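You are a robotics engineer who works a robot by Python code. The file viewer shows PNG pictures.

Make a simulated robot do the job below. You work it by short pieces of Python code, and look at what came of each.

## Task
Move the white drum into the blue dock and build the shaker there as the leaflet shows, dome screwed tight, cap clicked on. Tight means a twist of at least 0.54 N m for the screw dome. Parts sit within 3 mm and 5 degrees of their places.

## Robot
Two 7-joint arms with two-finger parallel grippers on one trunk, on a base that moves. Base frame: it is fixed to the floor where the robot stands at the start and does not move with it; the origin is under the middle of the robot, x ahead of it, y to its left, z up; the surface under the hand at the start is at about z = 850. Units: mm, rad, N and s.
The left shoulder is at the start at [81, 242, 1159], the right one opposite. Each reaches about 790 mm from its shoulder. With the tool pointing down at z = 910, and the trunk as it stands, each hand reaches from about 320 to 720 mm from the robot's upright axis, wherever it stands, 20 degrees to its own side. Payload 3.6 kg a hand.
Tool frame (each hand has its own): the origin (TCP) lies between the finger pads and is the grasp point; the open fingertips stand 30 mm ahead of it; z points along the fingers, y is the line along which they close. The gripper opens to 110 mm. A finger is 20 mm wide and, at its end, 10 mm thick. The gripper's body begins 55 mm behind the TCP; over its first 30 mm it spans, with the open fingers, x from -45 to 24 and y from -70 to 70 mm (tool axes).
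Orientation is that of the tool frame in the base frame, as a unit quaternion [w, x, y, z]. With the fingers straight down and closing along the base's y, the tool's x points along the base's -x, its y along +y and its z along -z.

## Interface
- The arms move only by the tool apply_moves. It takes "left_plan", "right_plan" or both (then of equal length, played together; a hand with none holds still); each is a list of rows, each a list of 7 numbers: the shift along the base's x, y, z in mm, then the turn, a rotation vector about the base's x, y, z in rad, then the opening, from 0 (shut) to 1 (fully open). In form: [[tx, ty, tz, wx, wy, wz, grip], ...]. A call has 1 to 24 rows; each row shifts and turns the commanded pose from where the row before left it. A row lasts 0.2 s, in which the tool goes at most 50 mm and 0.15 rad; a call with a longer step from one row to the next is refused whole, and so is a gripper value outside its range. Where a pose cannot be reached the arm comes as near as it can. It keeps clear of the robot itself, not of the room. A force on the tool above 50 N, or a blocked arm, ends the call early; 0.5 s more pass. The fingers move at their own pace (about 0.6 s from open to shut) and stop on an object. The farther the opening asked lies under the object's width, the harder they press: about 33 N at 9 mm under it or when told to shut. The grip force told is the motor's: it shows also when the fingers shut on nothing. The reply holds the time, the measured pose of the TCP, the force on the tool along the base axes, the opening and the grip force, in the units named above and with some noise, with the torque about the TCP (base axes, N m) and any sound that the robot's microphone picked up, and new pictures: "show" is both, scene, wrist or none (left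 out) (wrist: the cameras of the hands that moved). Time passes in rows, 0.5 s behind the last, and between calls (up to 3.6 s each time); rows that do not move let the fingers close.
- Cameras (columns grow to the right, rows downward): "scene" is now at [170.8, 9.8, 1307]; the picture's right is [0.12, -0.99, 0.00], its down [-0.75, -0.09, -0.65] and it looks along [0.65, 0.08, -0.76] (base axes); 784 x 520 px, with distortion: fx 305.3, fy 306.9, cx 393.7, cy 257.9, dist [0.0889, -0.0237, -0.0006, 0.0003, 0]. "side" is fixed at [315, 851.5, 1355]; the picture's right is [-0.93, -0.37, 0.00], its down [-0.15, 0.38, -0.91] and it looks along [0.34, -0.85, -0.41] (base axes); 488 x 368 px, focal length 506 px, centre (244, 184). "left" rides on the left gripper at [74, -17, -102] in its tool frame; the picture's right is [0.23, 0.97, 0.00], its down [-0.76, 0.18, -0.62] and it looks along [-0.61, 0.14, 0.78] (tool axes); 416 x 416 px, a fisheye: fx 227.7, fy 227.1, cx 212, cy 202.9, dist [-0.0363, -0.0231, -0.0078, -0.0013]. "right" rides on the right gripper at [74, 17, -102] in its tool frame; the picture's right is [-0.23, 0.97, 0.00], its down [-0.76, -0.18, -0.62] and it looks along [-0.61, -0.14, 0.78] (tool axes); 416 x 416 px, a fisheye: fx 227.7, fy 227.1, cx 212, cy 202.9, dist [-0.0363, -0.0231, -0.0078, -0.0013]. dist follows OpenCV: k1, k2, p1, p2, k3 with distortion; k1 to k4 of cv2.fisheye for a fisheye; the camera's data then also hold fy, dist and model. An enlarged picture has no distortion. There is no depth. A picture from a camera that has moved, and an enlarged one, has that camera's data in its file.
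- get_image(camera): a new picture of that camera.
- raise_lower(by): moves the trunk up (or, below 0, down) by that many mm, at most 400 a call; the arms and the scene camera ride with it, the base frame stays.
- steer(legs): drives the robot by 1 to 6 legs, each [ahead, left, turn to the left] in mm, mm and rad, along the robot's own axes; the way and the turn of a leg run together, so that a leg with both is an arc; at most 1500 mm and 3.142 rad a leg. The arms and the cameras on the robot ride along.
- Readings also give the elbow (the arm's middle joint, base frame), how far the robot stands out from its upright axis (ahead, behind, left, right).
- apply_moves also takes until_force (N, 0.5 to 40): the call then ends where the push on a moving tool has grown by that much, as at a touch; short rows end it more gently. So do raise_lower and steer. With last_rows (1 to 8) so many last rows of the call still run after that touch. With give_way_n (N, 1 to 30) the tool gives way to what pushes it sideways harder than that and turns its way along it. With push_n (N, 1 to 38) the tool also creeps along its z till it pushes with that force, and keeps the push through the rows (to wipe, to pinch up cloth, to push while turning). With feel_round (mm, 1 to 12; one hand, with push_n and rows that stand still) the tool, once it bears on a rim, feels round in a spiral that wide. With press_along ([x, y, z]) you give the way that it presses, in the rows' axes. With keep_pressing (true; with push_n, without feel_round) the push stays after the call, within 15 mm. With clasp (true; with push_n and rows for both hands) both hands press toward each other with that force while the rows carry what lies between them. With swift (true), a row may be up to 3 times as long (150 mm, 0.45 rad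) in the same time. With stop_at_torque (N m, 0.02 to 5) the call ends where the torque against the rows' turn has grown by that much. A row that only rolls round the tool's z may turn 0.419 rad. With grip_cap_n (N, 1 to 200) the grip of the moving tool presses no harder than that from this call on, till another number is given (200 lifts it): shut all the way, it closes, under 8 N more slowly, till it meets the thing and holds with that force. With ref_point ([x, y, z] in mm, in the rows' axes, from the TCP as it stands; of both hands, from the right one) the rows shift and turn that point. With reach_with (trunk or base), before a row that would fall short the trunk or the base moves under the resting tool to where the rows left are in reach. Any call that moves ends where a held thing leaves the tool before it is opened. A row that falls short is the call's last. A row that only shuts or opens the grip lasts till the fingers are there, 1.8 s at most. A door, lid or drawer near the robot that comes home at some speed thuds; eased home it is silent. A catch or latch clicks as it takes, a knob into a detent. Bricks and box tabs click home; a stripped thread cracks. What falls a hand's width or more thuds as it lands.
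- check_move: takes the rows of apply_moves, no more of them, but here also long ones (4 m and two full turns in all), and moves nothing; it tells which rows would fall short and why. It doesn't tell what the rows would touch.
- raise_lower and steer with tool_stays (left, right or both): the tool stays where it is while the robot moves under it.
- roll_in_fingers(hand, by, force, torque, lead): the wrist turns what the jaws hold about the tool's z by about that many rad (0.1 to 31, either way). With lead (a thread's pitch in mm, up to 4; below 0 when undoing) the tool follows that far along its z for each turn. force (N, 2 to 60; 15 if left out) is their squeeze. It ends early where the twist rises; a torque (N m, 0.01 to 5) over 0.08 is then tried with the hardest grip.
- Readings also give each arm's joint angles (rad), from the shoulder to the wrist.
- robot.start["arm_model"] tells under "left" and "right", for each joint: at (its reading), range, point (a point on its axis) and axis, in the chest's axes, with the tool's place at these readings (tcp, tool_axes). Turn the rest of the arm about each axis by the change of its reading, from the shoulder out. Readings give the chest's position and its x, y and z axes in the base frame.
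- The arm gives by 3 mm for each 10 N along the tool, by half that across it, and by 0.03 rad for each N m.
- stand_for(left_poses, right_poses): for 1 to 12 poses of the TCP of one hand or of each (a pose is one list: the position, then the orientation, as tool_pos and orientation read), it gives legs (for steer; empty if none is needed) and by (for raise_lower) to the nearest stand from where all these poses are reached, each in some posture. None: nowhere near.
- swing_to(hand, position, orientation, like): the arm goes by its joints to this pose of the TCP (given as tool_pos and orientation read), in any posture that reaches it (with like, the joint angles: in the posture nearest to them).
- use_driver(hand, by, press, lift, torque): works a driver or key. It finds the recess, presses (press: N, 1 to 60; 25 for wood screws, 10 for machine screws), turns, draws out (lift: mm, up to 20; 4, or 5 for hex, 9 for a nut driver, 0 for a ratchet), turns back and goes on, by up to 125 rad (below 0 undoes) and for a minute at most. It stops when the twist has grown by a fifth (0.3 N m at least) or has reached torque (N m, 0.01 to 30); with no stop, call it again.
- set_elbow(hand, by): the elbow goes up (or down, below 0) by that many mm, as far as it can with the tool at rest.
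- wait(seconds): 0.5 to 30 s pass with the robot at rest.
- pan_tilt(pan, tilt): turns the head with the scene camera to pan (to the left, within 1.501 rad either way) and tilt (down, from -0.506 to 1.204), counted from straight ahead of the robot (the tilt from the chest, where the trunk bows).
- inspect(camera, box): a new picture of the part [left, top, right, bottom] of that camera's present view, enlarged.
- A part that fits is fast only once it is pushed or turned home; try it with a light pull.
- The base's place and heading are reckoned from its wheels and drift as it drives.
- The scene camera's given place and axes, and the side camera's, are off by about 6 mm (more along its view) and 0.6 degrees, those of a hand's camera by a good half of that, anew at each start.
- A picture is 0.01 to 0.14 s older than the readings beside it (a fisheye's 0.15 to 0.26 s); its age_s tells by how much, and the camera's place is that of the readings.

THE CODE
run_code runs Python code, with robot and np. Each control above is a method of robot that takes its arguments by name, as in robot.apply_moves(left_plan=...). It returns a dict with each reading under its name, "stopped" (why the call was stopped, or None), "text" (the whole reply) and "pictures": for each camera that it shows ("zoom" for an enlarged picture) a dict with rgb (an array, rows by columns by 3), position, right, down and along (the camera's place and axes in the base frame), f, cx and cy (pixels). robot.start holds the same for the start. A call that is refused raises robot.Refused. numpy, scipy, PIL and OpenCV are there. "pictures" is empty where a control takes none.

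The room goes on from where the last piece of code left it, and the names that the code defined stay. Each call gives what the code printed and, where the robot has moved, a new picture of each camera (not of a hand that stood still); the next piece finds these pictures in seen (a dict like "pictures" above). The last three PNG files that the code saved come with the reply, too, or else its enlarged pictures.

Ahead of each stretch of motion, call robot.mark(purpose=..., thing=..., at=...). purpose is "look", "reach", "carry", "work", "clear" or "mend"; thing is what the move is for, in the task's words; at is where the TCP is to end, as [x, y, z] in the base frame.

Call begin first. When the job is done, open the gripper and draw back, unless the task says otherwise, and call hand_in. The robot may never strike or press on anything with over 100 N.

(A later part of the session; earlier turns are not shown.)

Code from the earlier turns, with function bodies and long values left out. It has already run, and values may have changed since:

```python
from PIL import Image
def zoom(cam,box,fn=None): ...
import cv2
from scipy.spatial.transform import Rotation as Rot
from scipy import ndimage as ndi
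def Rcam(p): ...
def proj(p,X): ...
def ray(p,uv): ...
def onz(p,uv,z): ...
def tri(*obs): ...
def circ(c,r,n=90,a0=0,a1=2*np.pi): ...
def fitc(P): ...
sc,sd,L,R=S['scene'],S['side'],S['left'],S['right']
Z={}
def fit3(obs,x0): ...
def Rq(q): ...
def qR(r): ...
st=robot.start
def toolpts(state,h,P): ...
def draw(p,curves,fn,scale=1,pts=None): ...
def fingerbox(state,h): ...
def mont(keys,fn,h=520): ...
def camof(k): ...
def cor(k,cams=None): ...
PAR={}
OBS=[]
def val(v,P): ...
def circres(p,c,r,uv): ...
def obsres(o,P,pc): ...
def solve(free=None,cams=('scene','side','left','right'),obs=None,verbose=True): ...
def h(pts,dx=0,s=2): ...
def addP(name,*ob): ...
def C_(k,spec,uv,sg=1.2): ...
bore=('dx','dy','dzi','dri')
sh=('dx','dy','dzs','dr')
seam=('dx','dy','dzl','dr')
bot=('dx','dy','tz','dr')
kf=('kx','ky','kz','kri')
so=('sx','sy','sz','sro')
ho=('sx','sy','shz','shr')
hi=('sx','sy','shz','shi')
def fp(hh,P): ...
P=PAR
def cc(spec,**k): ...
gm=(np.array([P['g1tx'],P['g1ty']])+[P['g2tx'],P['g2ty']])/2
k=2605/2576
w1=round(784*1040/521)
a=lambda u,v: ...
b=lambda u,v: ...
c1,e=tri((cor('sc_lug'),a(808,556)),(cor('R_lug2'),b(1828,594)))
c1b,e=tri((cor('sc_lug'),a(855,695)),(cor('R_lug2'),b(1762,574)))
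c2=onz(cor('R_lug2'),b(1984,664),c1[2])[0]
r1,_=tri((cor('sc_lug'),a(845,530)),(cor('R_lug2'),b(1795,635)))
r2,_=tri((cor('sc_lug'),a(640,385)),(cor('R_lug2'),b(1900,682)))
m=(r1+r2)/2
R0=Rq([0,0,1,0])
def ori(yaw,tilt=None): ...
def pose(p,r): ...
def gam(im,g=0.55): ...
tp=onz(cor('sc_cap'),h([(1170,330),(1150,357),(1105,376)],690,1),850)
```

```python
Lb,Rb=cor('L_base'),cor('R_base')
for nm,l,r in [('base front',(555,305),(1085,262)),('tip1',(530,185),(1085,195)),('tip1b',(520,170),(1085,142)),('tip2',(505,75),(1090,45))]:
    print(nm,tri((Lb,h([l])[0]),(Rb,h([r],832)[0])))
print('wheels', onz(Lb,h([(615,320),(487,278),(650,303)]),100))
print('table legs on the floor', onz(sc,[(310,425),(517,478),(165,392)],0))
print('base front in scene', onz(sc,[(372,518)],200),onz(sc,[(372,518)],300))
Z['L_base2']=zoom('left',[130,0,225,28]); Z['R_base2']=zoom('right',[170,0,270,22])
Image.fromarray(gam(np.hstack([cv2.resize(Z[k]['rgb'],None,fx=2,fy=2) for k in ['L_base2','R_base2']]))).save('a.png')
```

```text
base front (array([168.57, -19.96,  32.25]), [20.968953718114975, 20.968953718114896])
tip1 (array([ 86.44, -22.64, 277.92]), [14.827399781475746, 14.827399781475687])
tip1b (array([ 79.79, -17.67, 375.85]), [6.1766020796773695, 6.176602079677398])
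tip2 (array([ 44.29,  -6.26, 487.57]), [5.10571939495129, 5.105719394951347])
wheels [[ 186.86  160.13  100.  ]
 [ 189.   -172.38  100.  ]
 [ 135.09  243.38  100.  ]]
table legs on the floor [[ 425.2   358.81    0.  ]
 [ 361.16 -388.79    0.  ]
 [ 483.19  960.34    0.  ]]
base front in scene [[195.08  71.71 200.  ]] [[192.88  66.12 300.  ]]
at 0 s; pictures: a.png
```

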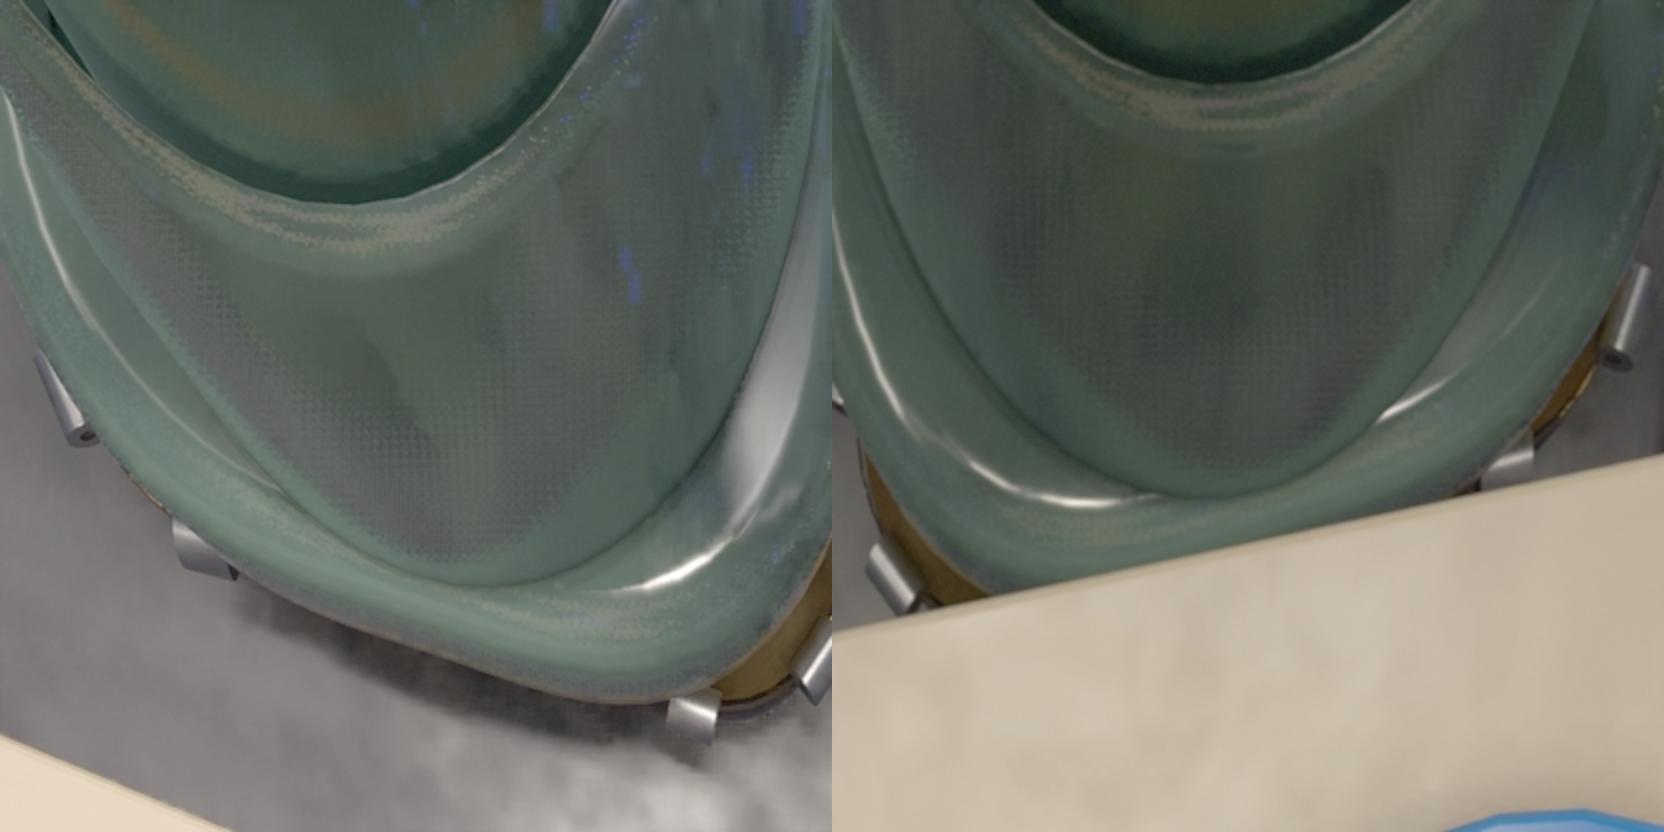

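```python
AM=robot.start['arm_model']
print('leaflet top',tri((sc,(454,37)),(sd,(127,86))), tri((sc,(688,63)),(sd,(261,60))))
def fk(hh,q):
    m=AM[hh]; Rm=np.eye(3); t=np.zeros(3); pts=[]; axs=[]
    for i in range(7):
        p=Rm@np.array(m['point'][i])+t; a=Rm@np.array(m['axis'][i]); a/=np.linalg.norm(a); pts.append(p); axs.append(a)
        Ri=Rot.from_rotvec(a*(q[i]-m['at'][i])).as_matrix(); t=Ri@(t-p)+p; Rm=Ri@Rm
    return Rm@np.array(m['tcp'])+t, Rm@np.array(m['tool_axes']).T, np.array(pts), np.array(axs)
def chest(base,cp=None,ca=None):
    cp=np.array([63.1,-2.1,1161.5]) if cp is None else cp
    Rb=Rot.from_euler('z',base[2],degrees=True).as_matrix(); Rc=Rot.from_euler('y',0.1722).as_matrix()
    return Rb@cp+np.array([base[0],base[1],base[3] if len(base)>3 else 0]), Rb@Rc
def ik(hh,pos,r,base,q0=None):
    cp,Rc=chest(base); pt=Rc.T@(np.array(pos)-cp); Rt=Rc.T@r.as_matrix(); rg=np.array(AM[hh]['range']); lo,hi=rg[:,0]+.06,rg[:,1]-.06
    q=np.array(AM[hh]['at'] if q0 is None else q0,float)
    for it in range(80):
        p,Rm,pts,axs=fk(hh,q); e=np.r_[pt-p,300*Rot.from_matrix(Rt@Rm.T).as_rotvec()]
        if np.linalg.norm(e)<0.3: break
        J=np.c_[np.cross(axs,p-pts),300*axs].T
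        for _ in range(2):
            dq=J.T@np.linalg.solve(J@J.T+100*np.eye(6),e); bad=((q+dq>hi)&(q>=hi-1e-6))|((q+dq<lo)&(q<=lo+1e-6))
            if not bad.any(): break
            J[:,bad]=0
        q=np.clip(q+dq*min(1,.3/np.abs(dq).max()),lo,hi)
    return q,np.linalg.norm(e),Rc@pts[3]+cp
print(fk('left',AM['left']['at'])[2])
def oriT(yaw,tilt=0): return Rot.from_euler('z',yaw,degrees=True)*Rot.from_euler('y',-tilt,degrees=True)*R0
for base in [(150,0,0),(170,0,0),(170,0,-15),(160,0,-25),(170,60,-20),(170,60,-30)]:
    print(base)
    for nm,hh,p,r in [('liner','left',(722,158,990),oriT(0)),('liner up','left',(680,130,1130),oriT(0)),('dock hi','left',(482,-25,1190),oriT(-40)),('dock lo','left',(482,-25,1005),oriT(-40)),
                   ('pad0','left',(860,238,1030),oriT(0)),('pad20','left',(860,238,1030),oriT(0,20)),('cap0','left',(971,165,885),oriT(0)),('cap20','left',(971,165,885),oriT(0,20)),('cap35','left',(971,165,880),oriT(0,35)),('cap50','left',(971,165,875),oriT(0,50)),
                   ('str','right',(393,-244,890),oriT(0)),('rdock','right',(482,-25,1120),oriT(30))]:
        q,e,el=ik(hh,p,r,base); print('   ',nm,round(e,1),end=';')
    print()
```

```text
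leaflet top (array([ 923.15,  -20.16, 1114.6 ]), [2.6718531481985486, 2.6718531481984735]) (array([ 753.23, -359.02, 1125.43]), [0.13413864586608004, 0.13413864586640162])
[[ 19.3 173.6   0.2]
 [ 19.3 241.6   0.2]
 [ 61.5 319.2  31.3]
 [179.1 483.8 118.6]
 [232.  414.1 159.5]
 [300.  238.4 213.1]
 [309.5 238.4 159. ]]
(150, 0, 0)
    liner 0.1;    liner up 0.3;    dock hi 28.7;    dock lo 0.3;    pad0 34.7;    pad20 0.0;    cap0 139.2;    cap20 83.3;    cap35 48.9;    cap50 30.5;    str 68.4;    rdock 0.1;
(170, 0, 0)
    liner 0.0;    liner up 0.1;    dock hi 32.7;    dock lo 0.0;    pad0 14.6;    pad20 0.1;    cap0 120.7;    cap20 63.8;    cap35 28.6;    cap50 0.1;    str 83.9;    rdock 0.0;
(170, 0, -15)
    liner 0.0;    liner up 0.1;    dock hi 59.6;    dock lo 0.0;    pad0 0.0;    pad20 0.0;    cap0 63.6;    cap20 1.0;    cap35 0.0;    cap50 0.0;    str 31.6;    rdock 0.0;
(160, 0, -25)
    liner 0.0;    liner up 0.0;    dock hi 64.2;    dock lo 1.7;    pad0 0.0;    pad20 0.0;    cap0 36.8;    cap20 0.0;    cap35 0.0;    cap50 0.3;    str 0.0;    rdock 0.0;
(170, 60, -20)
    liner 0.0;    liner up 0.1;    dock hi 44.9;    dock lo 0.1;    pad0 0.2;    pad20 0.0;    cap0 50.5;    cap20 0.1;    cap35 0.0;    cap50 0.3;    str 10.0;    rdock 0.0;
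(170, 60, -30)
    liner 0.0;    liner up 0.1;    dock hi 58.5;    dock lo 0.0;    pad0 0.1;    pad20 0.0;    cap0 16.5;    cap20 0.0;    cap35 0.2;    cap50 0.2;    str 0.0;    rdock 4.9;
at 0 s; pictures: none, as the robot has not moved
```

```python
def sf(l=None,r=None):
    kw={}
    if l: kw['left_poses']=[pose(*x) for x in l]
    if r: kw['right_poses']=[pose(*x) for x in r]
    try: return robot.stand_for(**kw)['text'].replace('\n',' ')
    except robot.Refused as e: return 'REF '+str(e)
lin=[((722,158,990),oriT(0)),((482,-25,1180),oriT(-40)),((482,-25,1005),oriT(-40))]
pad=lambda t:[((860,238,1030),oriT(0,t)),((482,-25,1225),oriT(-40,t)),((482,-25,1050),oriT(-40,t))]
cap=lambda t:[((971,165,880),oriT(0,t)),((482,-25,1130),oriT(-40,t))]
print('lin',sf(lin))
for t in (0,20,35,50):
    print(t,'lin+pad',sf(lin+pad(t)))
    print(t,'cap',sf(cap(t)))
    print(t,'all',sf(lin+pad(t)+cap(t),[((393,-244,890),oriT(0)),((543,-282,930),oriT(0)),((482,-25,1130),oriT(30))]))
```

```text
lin legs: [[150.0, -75.0, 0.0]] by: 0.0
0 lin+pad legs: [[225.0, 150.0, 0.0], [0.0, 0.0, -0.524]] by: 100.0
0 cap legs: [[225.0, 150.0, 0.0], [0.0, 0.0, -1.047]] by: 100.0
0 all legs: None by: None
20 lin+pad legs: [[150.0, 0.0, 0.0], [0.0, 0.0, -0.262]] by: 0.0
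20 cap legs: [[150.0, 225.0, 0.0], [0.0, 0.0, -1.047]] by: 0.0
20 all legs: None by: None
35 lin+pad legs: [[150.0, 150.0, 0.0], [0.0, 0.0, -0.262]] by: 0.0
35 cap legs: [[150.0, 225.0, 0.0], [0.0, 0.0, -1.047]] by: 0.0
35 all legs: [[150.0, 150.0, 0.0], [0.0, 0.0, -0.524]] by: 0.0
50 lin+pad legs: [[150.0, 150.0, 0.0], [0.0, 0.0, -0.262]] by: 0.0
50 cap legs: [[75.0, 75.0, 0.0], [0.0, 0.0, -0.524]] by: -100.0
50 all legs: [[150.0, 150.0, 0.0], [0.0, 0.0, -0.524]] by: 0.0
at 0 s; pictures: scene, side
```

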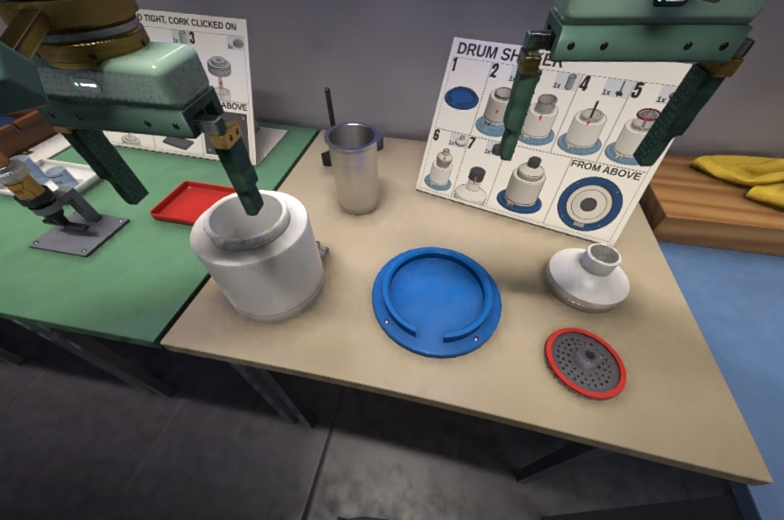

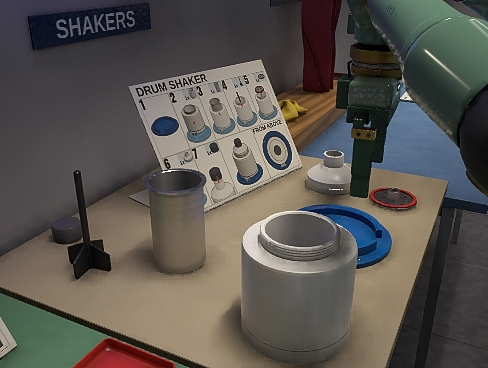

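```python
def RR(s): return Rot.from_euler('z',s[3],degrees=True)*Rot.from_euler('y',-s[4],degrees=True)*Rot.from_euler('x',s[5],degrees=True)*R0
def state_of(r,hh,yaw_near=0):
    e=(Rq(r[hh+'_orientation'])*R0.inv()).as_euler('ZYX',degrees=True)
    y=e[0]+360*np.round((yaw_near-e[0])/360)
    return np.r_[r[hh+'_tool_pos'],y,-e[1],e[2],r[hh+'_finger_gap']]
CMD={hh:state_of(st,hh) for hh in ('left','right')}
for hh in CMD: CMD[hh][6]=110
def path(s0,wps,n=None,v=38,w=7.6,smooth=0.08,ramp=2.5):
    W=[np.array(s0,float)]
    for x in wps: W.append(np.array([W[-1][i] if x[i] is None else x[i] for i in range(7)],float))
    W=np.array(W); d=np.diff(W,axis=0)
    c=np.maximum(np.maximum(np.linalg.norm(d[:,:3],axis=1)/v,np.linalg.norm(d[:,3:6],axis=1)/w),np.abs(d[:,6])/40)+1e-6
    T=np.r_[0,np.cumsum(c)]; u=np.linspace(0,T[-1],801); D=np.stack([np.interp(u,T,W[:,i]) for i in range(7)],1)
    if smooth and len(W)>2:
        E=np.vstack([2*D[0]-D[:0:-1],D,2*D[-1]-D[-2::-1]]); D=ndi.gaussian_filter1d(E,smooth*800,axis=0)[800:1601]
    if n is None: n=int(np.ceil(T[-1]+ramp))
    t=np.linspace(0,n,2001); rp=min(ramp,n/2); vel=np.clip(np.minimum(t,n-t)/max(rp,1e-6),0,1); s=np.cumsum(vel); s=(s-s[0])/(s[-1]-s[0])
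    ss=np.interp(np.arange(n+1),t,s)
    out=np.stack([np.interp(ss*T[-1],u,D[:,i]) for i in range(7)],1); out[0]=W[0]; out[-1]=W[-1]
    return out
def torows(S_):
    return [[float(x) for x in np.r_[b[:3]-a[:3],(RR(b)*RR(a).inv()).as_rotvec(),np.clip(b[6]/110,0,1)]] for a,b in zip(S_[:-1],S_[1:])]
def hold(S_,k,gap=None):
    e=S_[-1].copy()
    if gap is not None: e[6]=gap
    return np.vstack([S_]+[e]*k)
def cat(*Ss): return np.vstack([Ss[0]]+[s[1:] for s in Ss[1:]])
LOG=[]
def report(r,hs):
    for hh in hs:
        m=state_of(r,hh,CMD[hh][3]); print(hh,'meas',m,'err',(m-CMD[hh])[:6]); print('   F',r[hh+'_contact_force'],'T',r[hh+'_wrist_torque'],'grip',r[hh+'_grasp_force'],'q',r[hh+'_joint angles'],'elbow',r[hh+'_elbow'])
    print('stopped',r['stopped'],'| t',r['time_s'],'| base',r['robot x, y, heading'],'chest',r['chest position'])
    ex=[l for l in r['text'].split('\n') if not l.startswith(('left_','right_','time_s','trunk travel','robot x','stands out','chest','head pan'))]
    if ex: print('EXTRA',ex)
def go(left=None,right=None,**kw):
    pl={k:v for k,v in (('left',left),('right',right)) if v is not None}; n=max(len(v) for v in pl.values())
    pl={k:hold(v,n-len(v)) for k,v in pl.items()}
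    r=robot.apply_moves(**{k+'_plan':torows(v) for k,v in pl.items()},**kw); LOG.append(r)
    for k,v in pl.items():
        CMD[k]=v[-1].copy()
    report(r,pl)
    return r
def chk(left=None,right=None,step=1):
    pl={k:v for k,v in (('left',left),('right',right)) if v is not None}; n=max(len(v) for v in pl.values())
    pl={k:hold(v,n-len(v)) for k,v in pl.items()}
    idx=np.unique(np.round(np.linspace(0,n-1,min(n,25))).astype(int))
    print(robot.check_move(**{k+'_plan':torows(v[idx]) for k,v in pl.items()})['text'])
N=None
DR=np.array([PAR['dx'],PAR['dy']]); DK=np.array([PAR['kx'],PAR['ky']])
A=path(CMD['left'],[[*DR,1075,25,0,0,40],[*DR,992,25,0,0,40]],n=12,smooth=.07)
B=path(CMD['right'],[[393,-244,1070,0,0,0,70]],n=12)
print(A)
C=path(A[-1],[[N,N,1040,N,N,N,N],[*DK,1040,25-153.2,0,0,N],[*DK,1003,N,N,N,N]])
print(len(C))
chk(cat(A,C),B)
```

```text
[[ 394.4   238.9  1129.1     0.11   -0.11    0.    110.  ]
 [ 397.26  239.49 1127.19    0.99   -0.11    0.    107.53]
 [ 405.81  241.24 1121.48    3.62   -0.1     0.    100.14]
 [ 419.34  244.01 1112.46    7.77   -0.08    0.     88.47]
 [ 433.56  246.93 1102.96   12.14   -0.06    0.     76.18]
 [ 447.78  249.85 1093.47   16.5    -0.04    0.     63.9 ]
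 [ 461.68  252.7  1083.69   20.77   -0.02    0.     51.9 ]
 [ 472.07  254.83 1070.87   23.96   -0.      0.     42.94]
 [ 475.24  255.48 1051.78   24.93   -0.      0.     40.2 ]
 [ 475.46  255.53 1030.14   25.     -0.      0.     40.  ]
 [ 475.47  255.53 1009.42   25.      0.      0.     40.  ]
 [ 475.47  255.53  996.34   25.      0.      0.     40.  ]
 [ 475.47  255.53  992.     25.      0.      0.     40.  ]]
26
every row is in reach
at 0 s; pictures: scene, side
```

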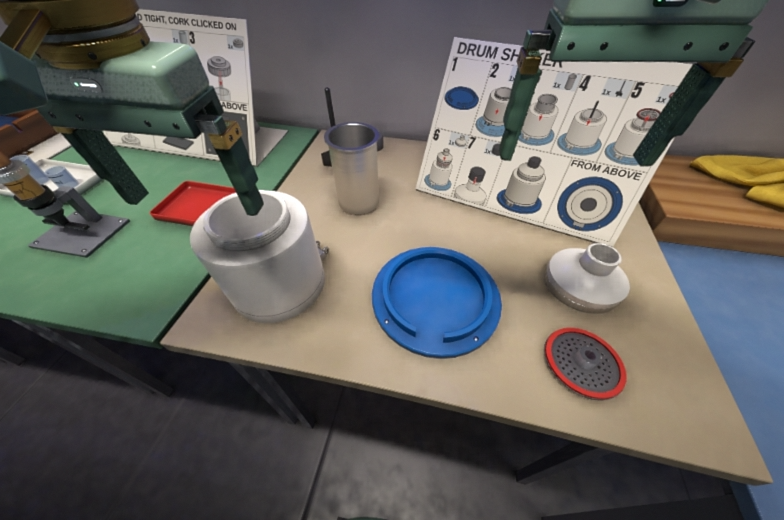

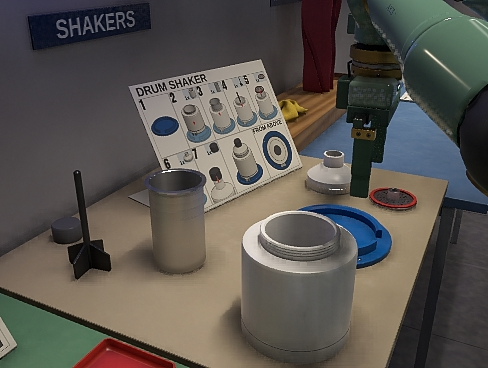

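```python
A=path(CMD['left'],[[*DR,1075,25,0,0,40],[*DR,992,25,0,0,40]],n=13,smooth=.07)
A[1:,6]=np.maximum(40,110-25*np.arange(1,len(A)))
B=path(CMD['right'],[[393,-244,1070,0,0,0,70]],n=12)
robot.mark(purpose="reach",thing="white drum",at=[float(DR[0]),float(DR[1]),992])
r=go(hold(A,2),B)
```

```text
left meas [475.4  254.8  994.1   24.71  -0.09   0.14  39.8 ] err [-0.07 -0.73  2.1  -0.29 -0.09  0.14]
   F [-0.7, 0.2, -0.7] T [-0.01, 0.03, 0.0] grip 0.0 q [1.854, 0.937, -1.63, 1.909, 2.264, -1.922, 2.023] elbow [287.8, 474.6, 1180.9]
right meas [ 393.7  -243.3  1069.8    -0.      0.11    0.11   70.1 ] err [ 0.7   0.7  -0.2  -0.    0.11  0.11]
   F [0.0, -0.1, 0.6] T [-0.02, -0.01, 0.01] grip 0.0 q [2.293, 1.018, -1.845, 2.185, -1.843, 1.913, -2.63] elbow [243.2, -494.3, 1250.6]
stopped None | t 3.8 | base [-0.6, 2.4, -0.003] chest [62.5, -0.0, 1161.5]
EXTRA ["left joints allow a turn about the tool's z of: [5.585, -1.047]", "right joints allow a turn about the tool's z of: [6.109, -0.349]"]
at 4 s; pictures: scene, right, left, side
```

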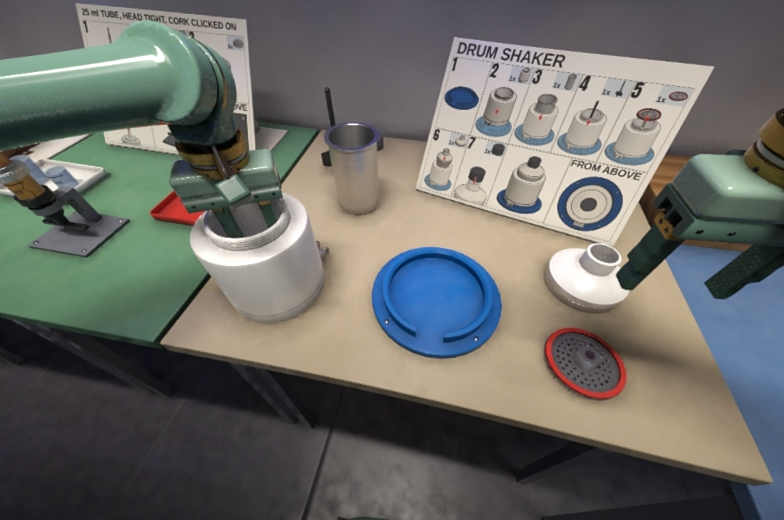

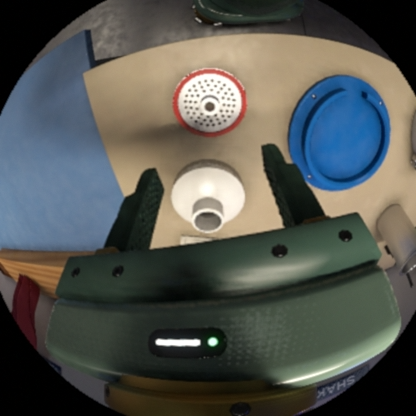

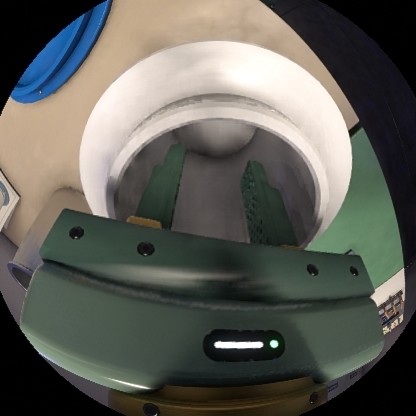

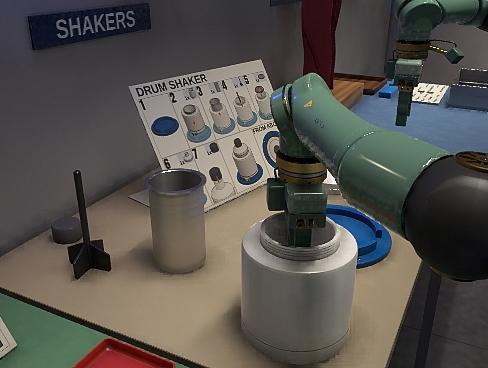

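```python
def snap(k,spec,a0=0,a1=360,n=24,w=5,sign=0,thr=4,ch=None):
    """edge points near a predicted circle; sign>0: brighter outside"""
    p=cor(k); x,y,z,r=[val(v,PAR) for v in spec]; a=np.radians(np.linspace(a0,a1,n,endpoint=(a1-a0)<360))
    f=lambda a,r: proj(p,np.stack([x+r*np.cos(a),y+r*np.sin(a),np.full(len(a),z)],1))
    u=f(a,r); t=f(a+1e-3,r)-u; t/=np.linalg.norm(t,axis=1)[:,None]; nn=np.c_[t[:,1],-t[:,0]]; nn*=np.sign(((f(a,r+1)-u)*nn).sum(1))[:,None]
    im=p['rgb'].astype(float); H,W=im.shape[:2]; out=[]; s=np.arange(-w-2,w+2.01,.25)
    if ch is not None: im=(im@np.array(ch,float))[...,None]
    for ui,ti,ni in zip(u,t,nn):
        if not(w+3<ui[0]<W-w-3 and w+3<ui[1]<H-w-3): continue
        G=ui+s[:,None,None]*ni+np.arange(-2,3)[None,:,None]*ti
        pr=np.stack([ndi.map_coordinates(im[...,c],[G[...,1],G[...,0]],order=1).mean(1) for c in range(im.shape[2])],1)
        g=ndi.gaussian_filter1d(pr,3,axis=0,order=1)*4
        m=np.linalg.norm(g,axis=1)/np.sqrt(g.shape[1]) if sign==0 else sign*g.mean(1)
        m[:8]=0; m[-8:]=0; i=np.argmax(m)
        if m[i]>thr and 8<i<len(s)-9: out.append(ui+s[i]*ni)
    return np.array(out)
def show(k,specs,fn,scale=2,pts=None): draw(cor(k),[cc(s) for s in specs],fn,scale,pts)
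Z['L_in']=zoom('left',[90,50,335,230]); Z['R_dock3']=zoom('right',[295,80,385,185]); Z['R_str3']=zoom('right',[170,65,250,140])
show('L_in',[bore,sh],'a.png'); show('R_dock3',[kf],'b.png'); show('R_str3',[so,ho,hi],'c.png')
```

```text
at 4 s; pictures: a.png, b.png, c.png
```

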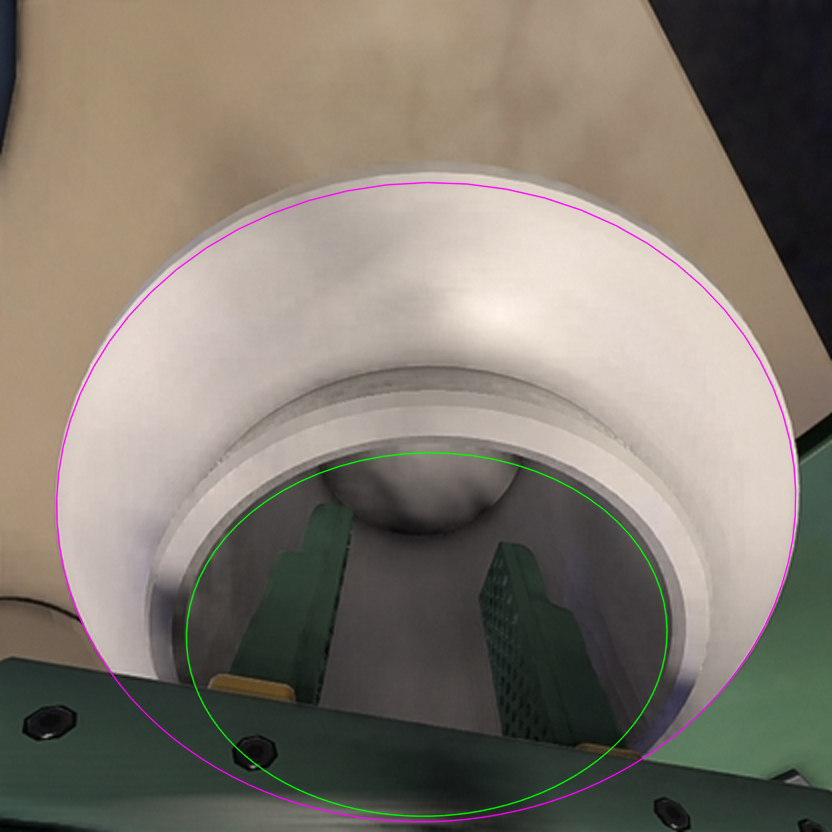

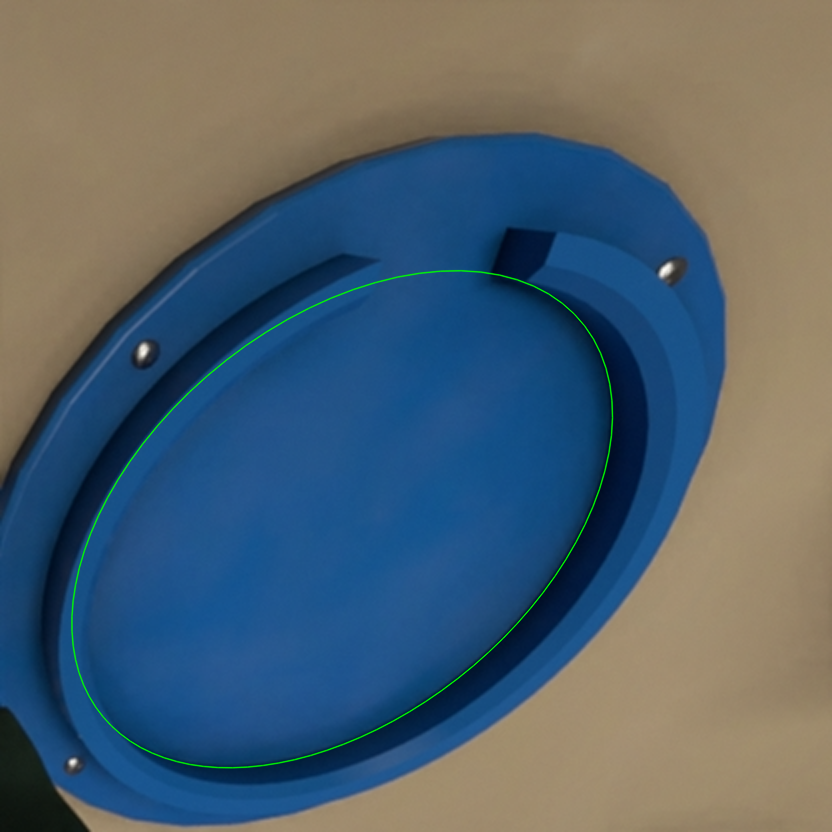

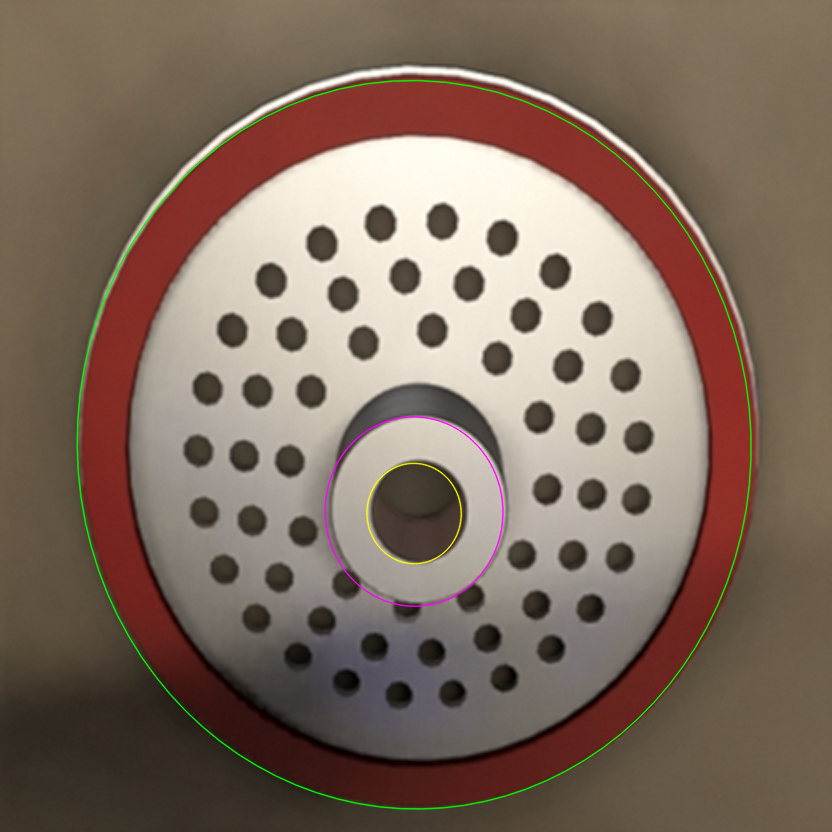

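```python
C_('L_in',sh,h([(56,505),(798,490),(430,172),(200,251),(660,251)]),1.5); C_('L_in',bore,h([(187,640),(668,635),(430,447)]),1.5)
for nm,uv in dict(sA=(672,271),sB=(145,354),g1t=(380,261),g1b=(346,254),g2t=(557,232),g2b=(508,228)).items(): OBS.append(('p','R_dock3',(nm+'x',nm+'y',nm+'z'),h([uv])[0],1.2))
C_('R_dock3',kf,snap('R_dock3',kf,0,160,8),1.5)
C_('R_str3',so,h([(82,445),(756,445),(420,77),(420,808)]),2); C_('R_str3',hi,h([(371,512),(467,512),(419,460),(419,562)]),2)
solve()
DR=np.array([PAR['dx'],PAR['dy']]); DK=np.array([PAR['kx'],PAR['ky']])
robot.mark(purpose="reach",thing="white drum",at=[float(DR[0]),float(DR[1]),994])
S_=hold(np.array([CMD['left']]),1,58); S_=hold(S_,1,66); S_=hold(S_,3,74)
r=go(S_)
```

```text
sAx=415.7±0.8, sAy=51.5±0.5, sAz=861.6±0.9, sBx=403.3±0.9, sBy=-90.7±0.5, sBz=862.6±1.1, g1tx=390.3±0.8, g1ty=-39.9±0.5, g1tz=878.8±0.9, g1bx=389.9±0.8, g1by=-39.4±0.5, g1bz=861.7±1.0, g2tx=393.9±0.8, g2ty=3.2±0.5, g2tz=878.7±0.9, g2bx=393.9±0.8, g2by=3.0±0.5, g2bz=861.5±0.9, ptx=859.4±1.6, pty=237.3±1.0, ptz=1035.6±1.3, dx=475.1±0.6, dy=255.1±0.5, dzi=1015.6±0.6, dri=47.7±0.2, dzs=997.9±0.6, dr=78.6±0.2, dzl=871.5±0.9, tz=849.6±1.4, kx=481.3±1.0, ky=-25.8±0.6, kz=860.0±1.2, kri=81.7±0.6, lx=720.9±1.1, ly=157.8±0.7, lz=1010.4±1.0, lro=52.4±0.3, lri=43.8±0.3, sx=392.2±0.9, sy=-243.3±0.6, sz=860.2±1.2, sro=51.3±0.2, shz=877.3±1.1, shr=13.0±0.2, shi=6.9±0.2, mx=541.8±1.2, my=-281.7±1.0, mz=930.6±1.2, mri=20.1±0.3, msz=877.9±1.3, mr=60.3±0.4
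scene [-0.41  2.05  0.29] [ 0.34  0.   -0.07]
side [-2.88  0.47  7.36] [ 0.04 -0.03  0.06]
left [-2.53  0.81  2.32] [-0.28  0.06 -0.11]
right [ 1.36 -0.39 -0.58] [0.1  0.21 0.16]
  high c sc_drum ('dx', 'dy', 'dzs', 'dr') 2.2
left meas [475.6  254.9  994.6   24.71  -0.09   0.14  65.3 ] err [ 0.13 -0.63  2.6  -0.29 -0.09  0.14]
   F [1.1, 0.5, 1.3] T [0.02, -0.09, -0.02] grip 0.0 q [1.854, 0.937, -1.63, 1.908, 2.265, -1.922, 2.021] elbow [287.8, 474.6, 1180.9]
stopped None | t 9.9 | base [-0.6, 2.4, -0.003] chest [62.6, -0.0, 1161.5]
EXTRA ["left joints allow a turn about the tool's z of: [5.585, -1.047]"]
at 10 s; pictures: scene, left, side
```

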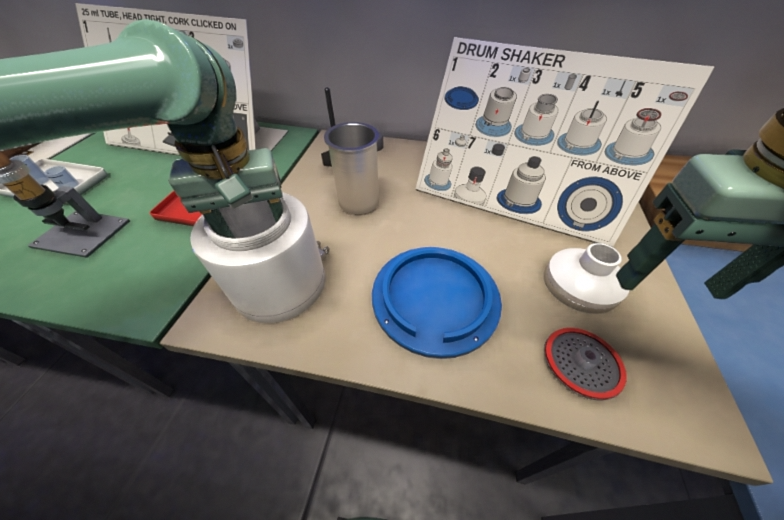

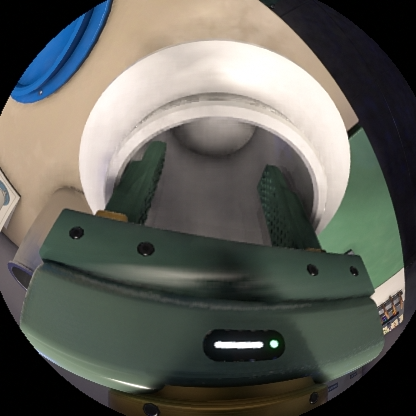

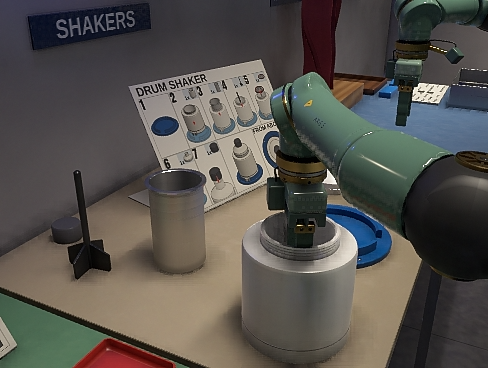

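```python
robot.mark(purpose="carry",thing="white drum",at=[float(DK[0]),float(DK[1]),1005])
CMD['left'][6]=76
r=go(hold(path(CMD['left'],[[N,N,1010,N,N,N,N]],n=4),2))
```

```text
left meas [ 474.6   254.5  1010.4    24.71   -0.2     0.16   65.6 ] err [-0.87 -1.03  0.4  -0.29 -0.2   0.16]
   F [0.4, 0.4, -5.3] T [0.0, -0.02, 0.0] grip 0.1 q [1.899, 0.934, -1.632, 1.904, 2.32, -1.957, 2.039] elbow [288.0, 475.1, 1188.4]
stopped None | t 12.5 | base [-0.6, 2.4, -0.003] chest [62.9, 0.3, 1161.4]
EXTRA ["left joints allow a turn about the tool's z of: [5.585, -1.396]"]
at 13 s; pictures: scene, left, side
```

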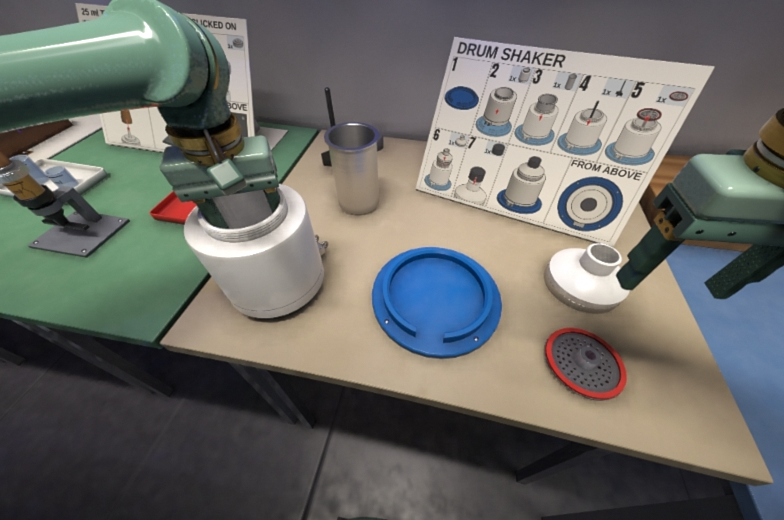

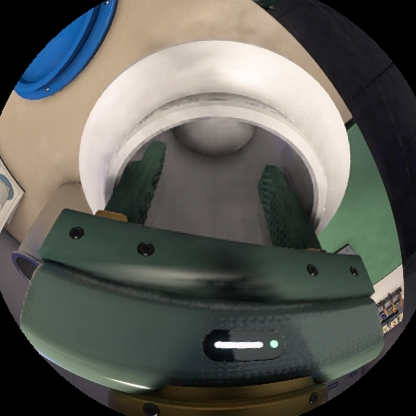

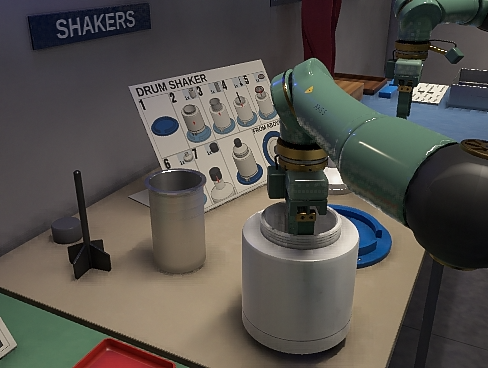

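```python
C=path(CMD['left'],[[476,225,1042,5,0,0,N],[DK[0],DK[1]+15,1042,-120,0,0,N],[*DK,1031,-128.3,0,0,N]],n=22,smooth=.04)
print(np.abs(np.diff(C[:,3])).max())
r=go(hold(C,2))
```

```text
7.861543023085787
left meas [ 480.3   -27.2  1032.1  -128.2    -0.15   -0.05   65.6 ] err [-0.97 -1.37  1.1   0.1  -0.15 -0.05]
   F [0.4, -0.4, -5.6] T [-0.01, 0.0, 0.0] grip 0.1 q [1.63, 0.068, -1.218, 1.471, 2.356, -2.443, 0.059] elbow [391.3, 234.5, 1133.3]
stopped None | t 19.7 | base [-0.6, 2.4, -0.003] chest [62.9, -0.2, 1161.7]
EXTRA ["left joints allow a turn about the tool's z of: [3.316, -3.84]"]
at 20 s; pictures: scene, left, side
```

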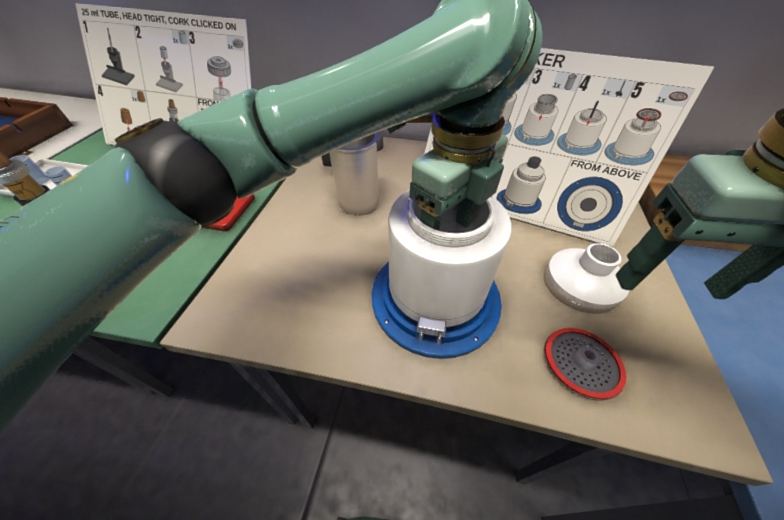

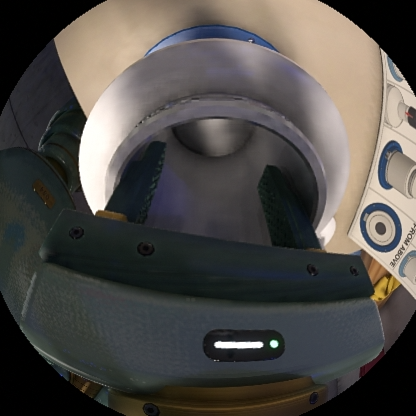

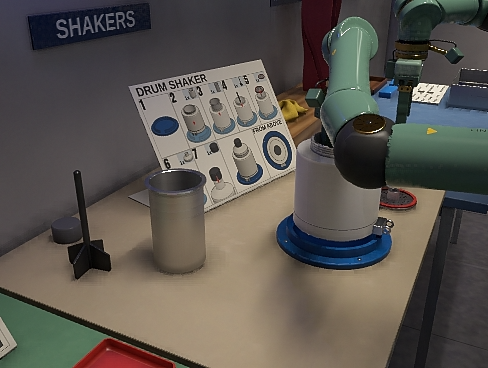

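```python
Z['sc_d2']=zoom('scene',[365,260,510,362]); Z['sd_d2']=zoom('side',[270,190,400,280]); Z['R_d2']=zoom('right',[295,80,400,185])
PAR.update(ex=480.3,ey=-27.2,ezl=871.5+37.5,ezb=850+37.5)
seam2=('ex','ey','ezl','dr'); bot2=('ex','ey','ezb','dr')
def lugbox(x,y,zb,az):
    Rz=Rot.from_euler('z',az,degrees=True); return Rz.apply([[76,-18.5,17],[94.3,-18.5,17],[94.3,18.5,17],[76,18.5,17],[94.3,18.5,17],[94.3,18.5,0],[94.3,-18.5,0],[94.3,-18.5,17]])+[x,y,zb]
gapl=np.array([[PAR[n+a] for a in 'xyz'] for n in ('g1t','g1b','g2b','g2t')])
for k,fn in (('sc_d2','a.png'),('sd_d2','b.png'),('R_d2','c.png')):
    draw(cor(k),[cc(seam2),cc(bot2),lugbox(480.3,-27.2,887.5,175.3),gapl],fn,2)
```

```text
at 23 s; pictures: a.png, b.png, c.png
```

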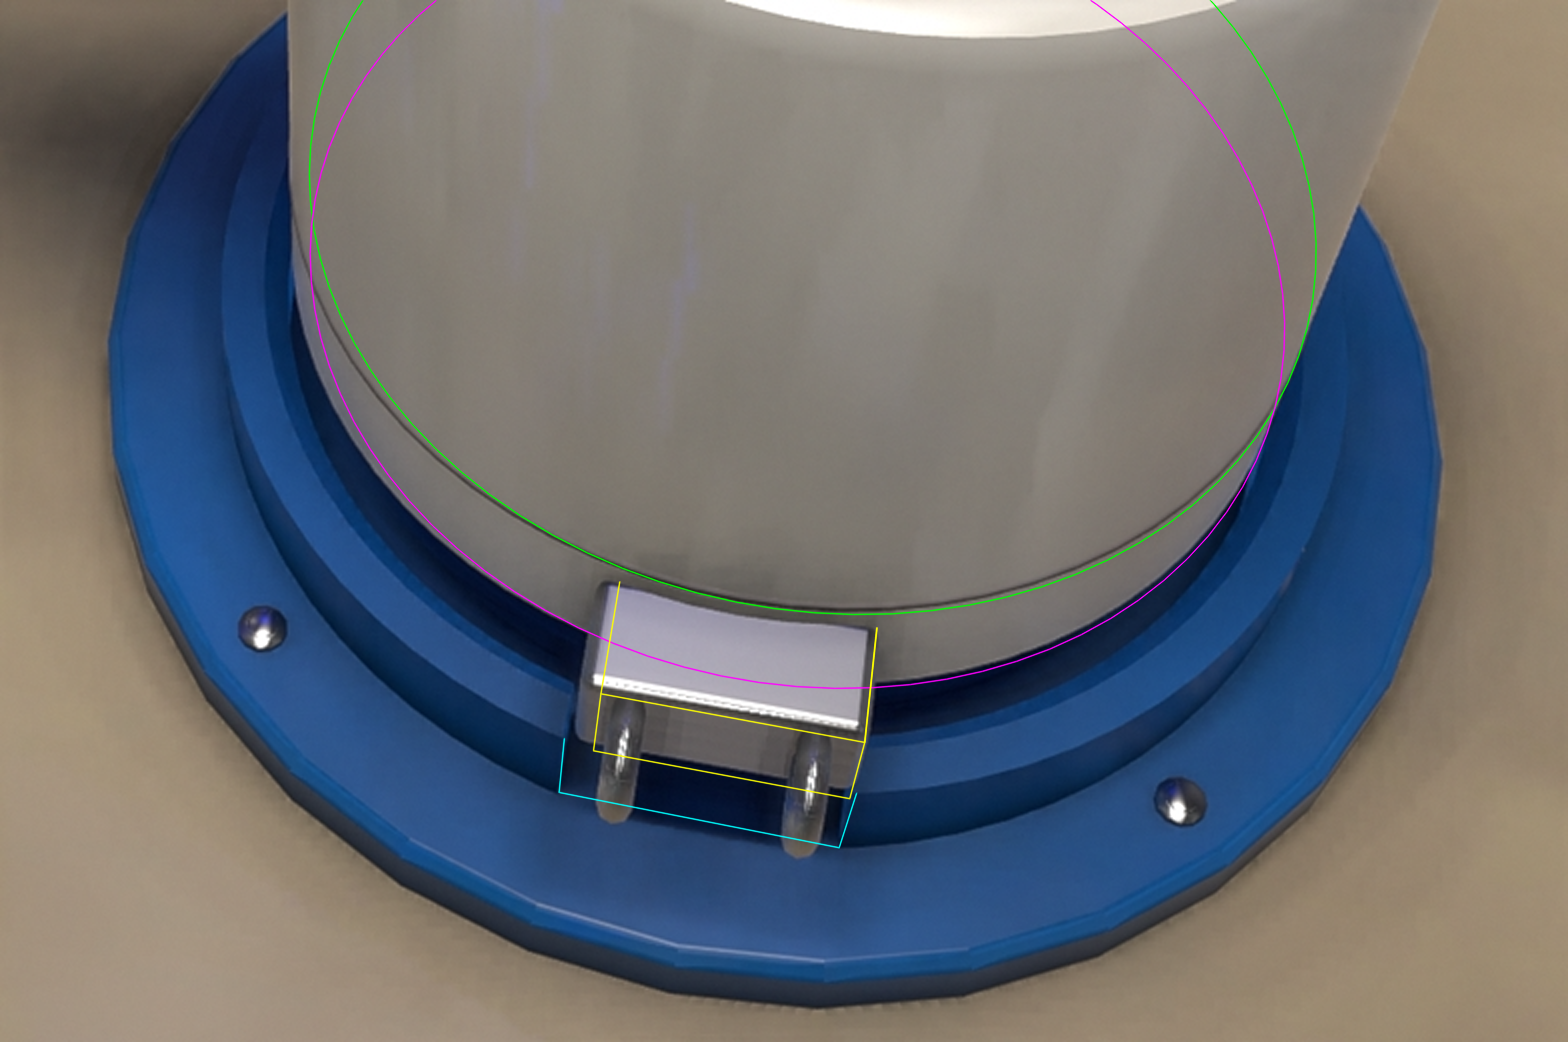

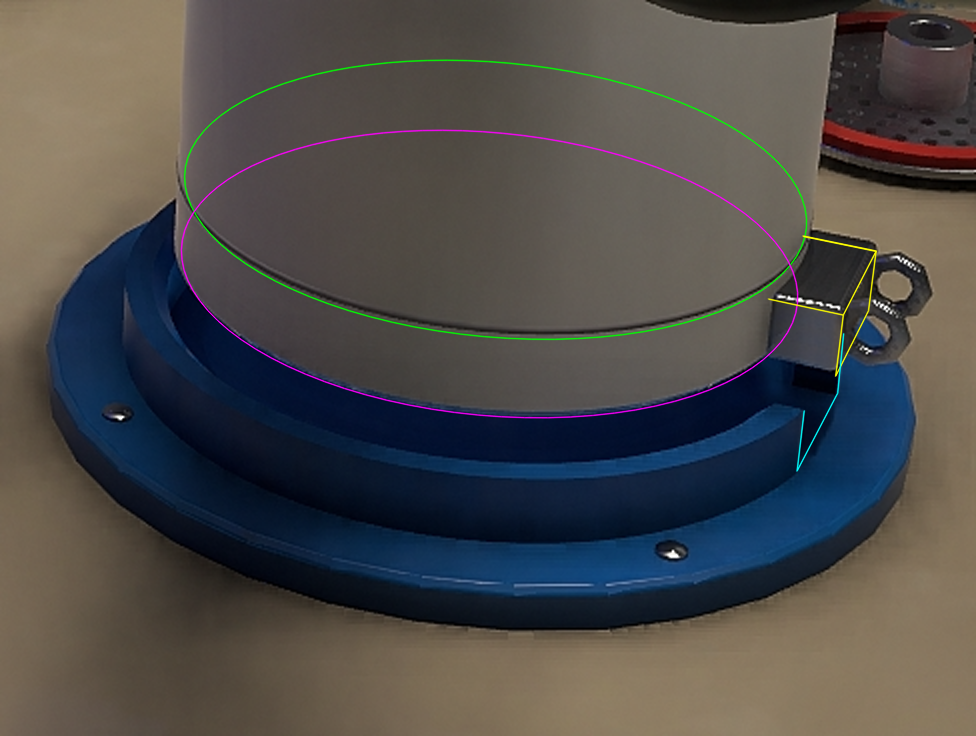

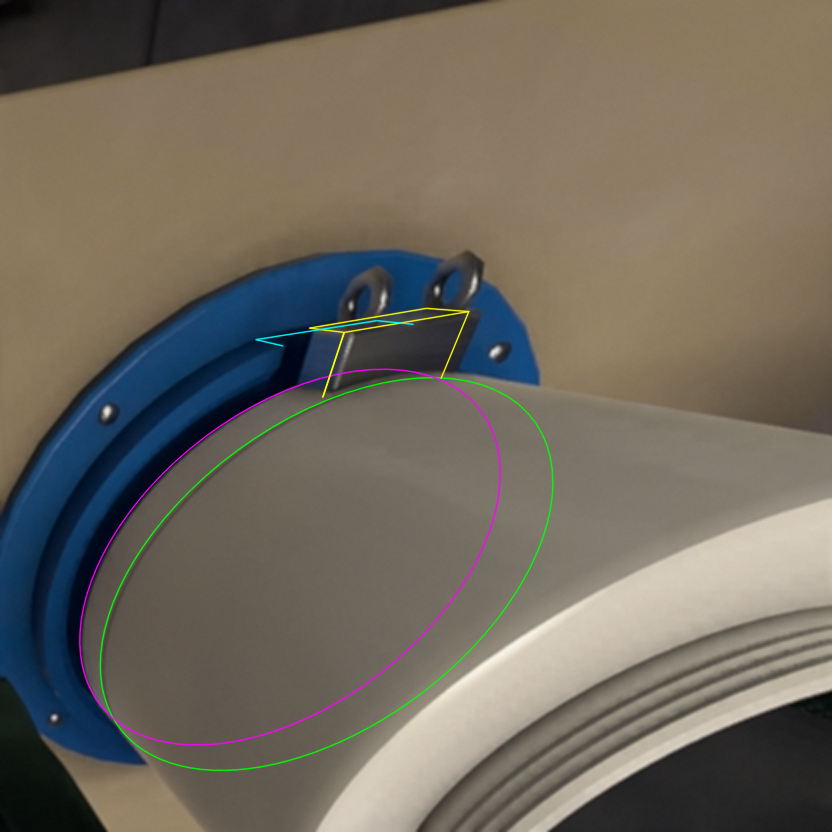

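```python
robot.mark(purpose="carry",thing="white drum",at=[481,-26,1006])
s=CMD['left']
r=go(hold(path(s,[[s[0]+.5,s[1]-.2,1026,N,N,N,N],[N,N,1001,N,N,N,N]],n=8,ramp=1.5),1),until_force=8)
```

```text
left meas [ 481.2   -25.3  1005.3  -128.2    -0.21    0.1    65.6 ] err [-0.57  0.73  4.3   0.1  -0.21  0.1 ]
   F [0.3, 3.3, 6.9] T [0.04, 0.19, -0.01] grip 0.1 q [1.56, 0.068, -1.216, 1.478, 2.269, -2.419, 0.026] elbow [388.9, 237.1, 1113.1]
stopped None | t 25.6 | base [-0.6, 2.5, -0.003] chest [62.0, 0.4, 1161.9]
EXTRA ["left joints allow a turn about the tool's z of: [3.316, -3.84]"]
at 26 s; pictures: scene, left, side
```

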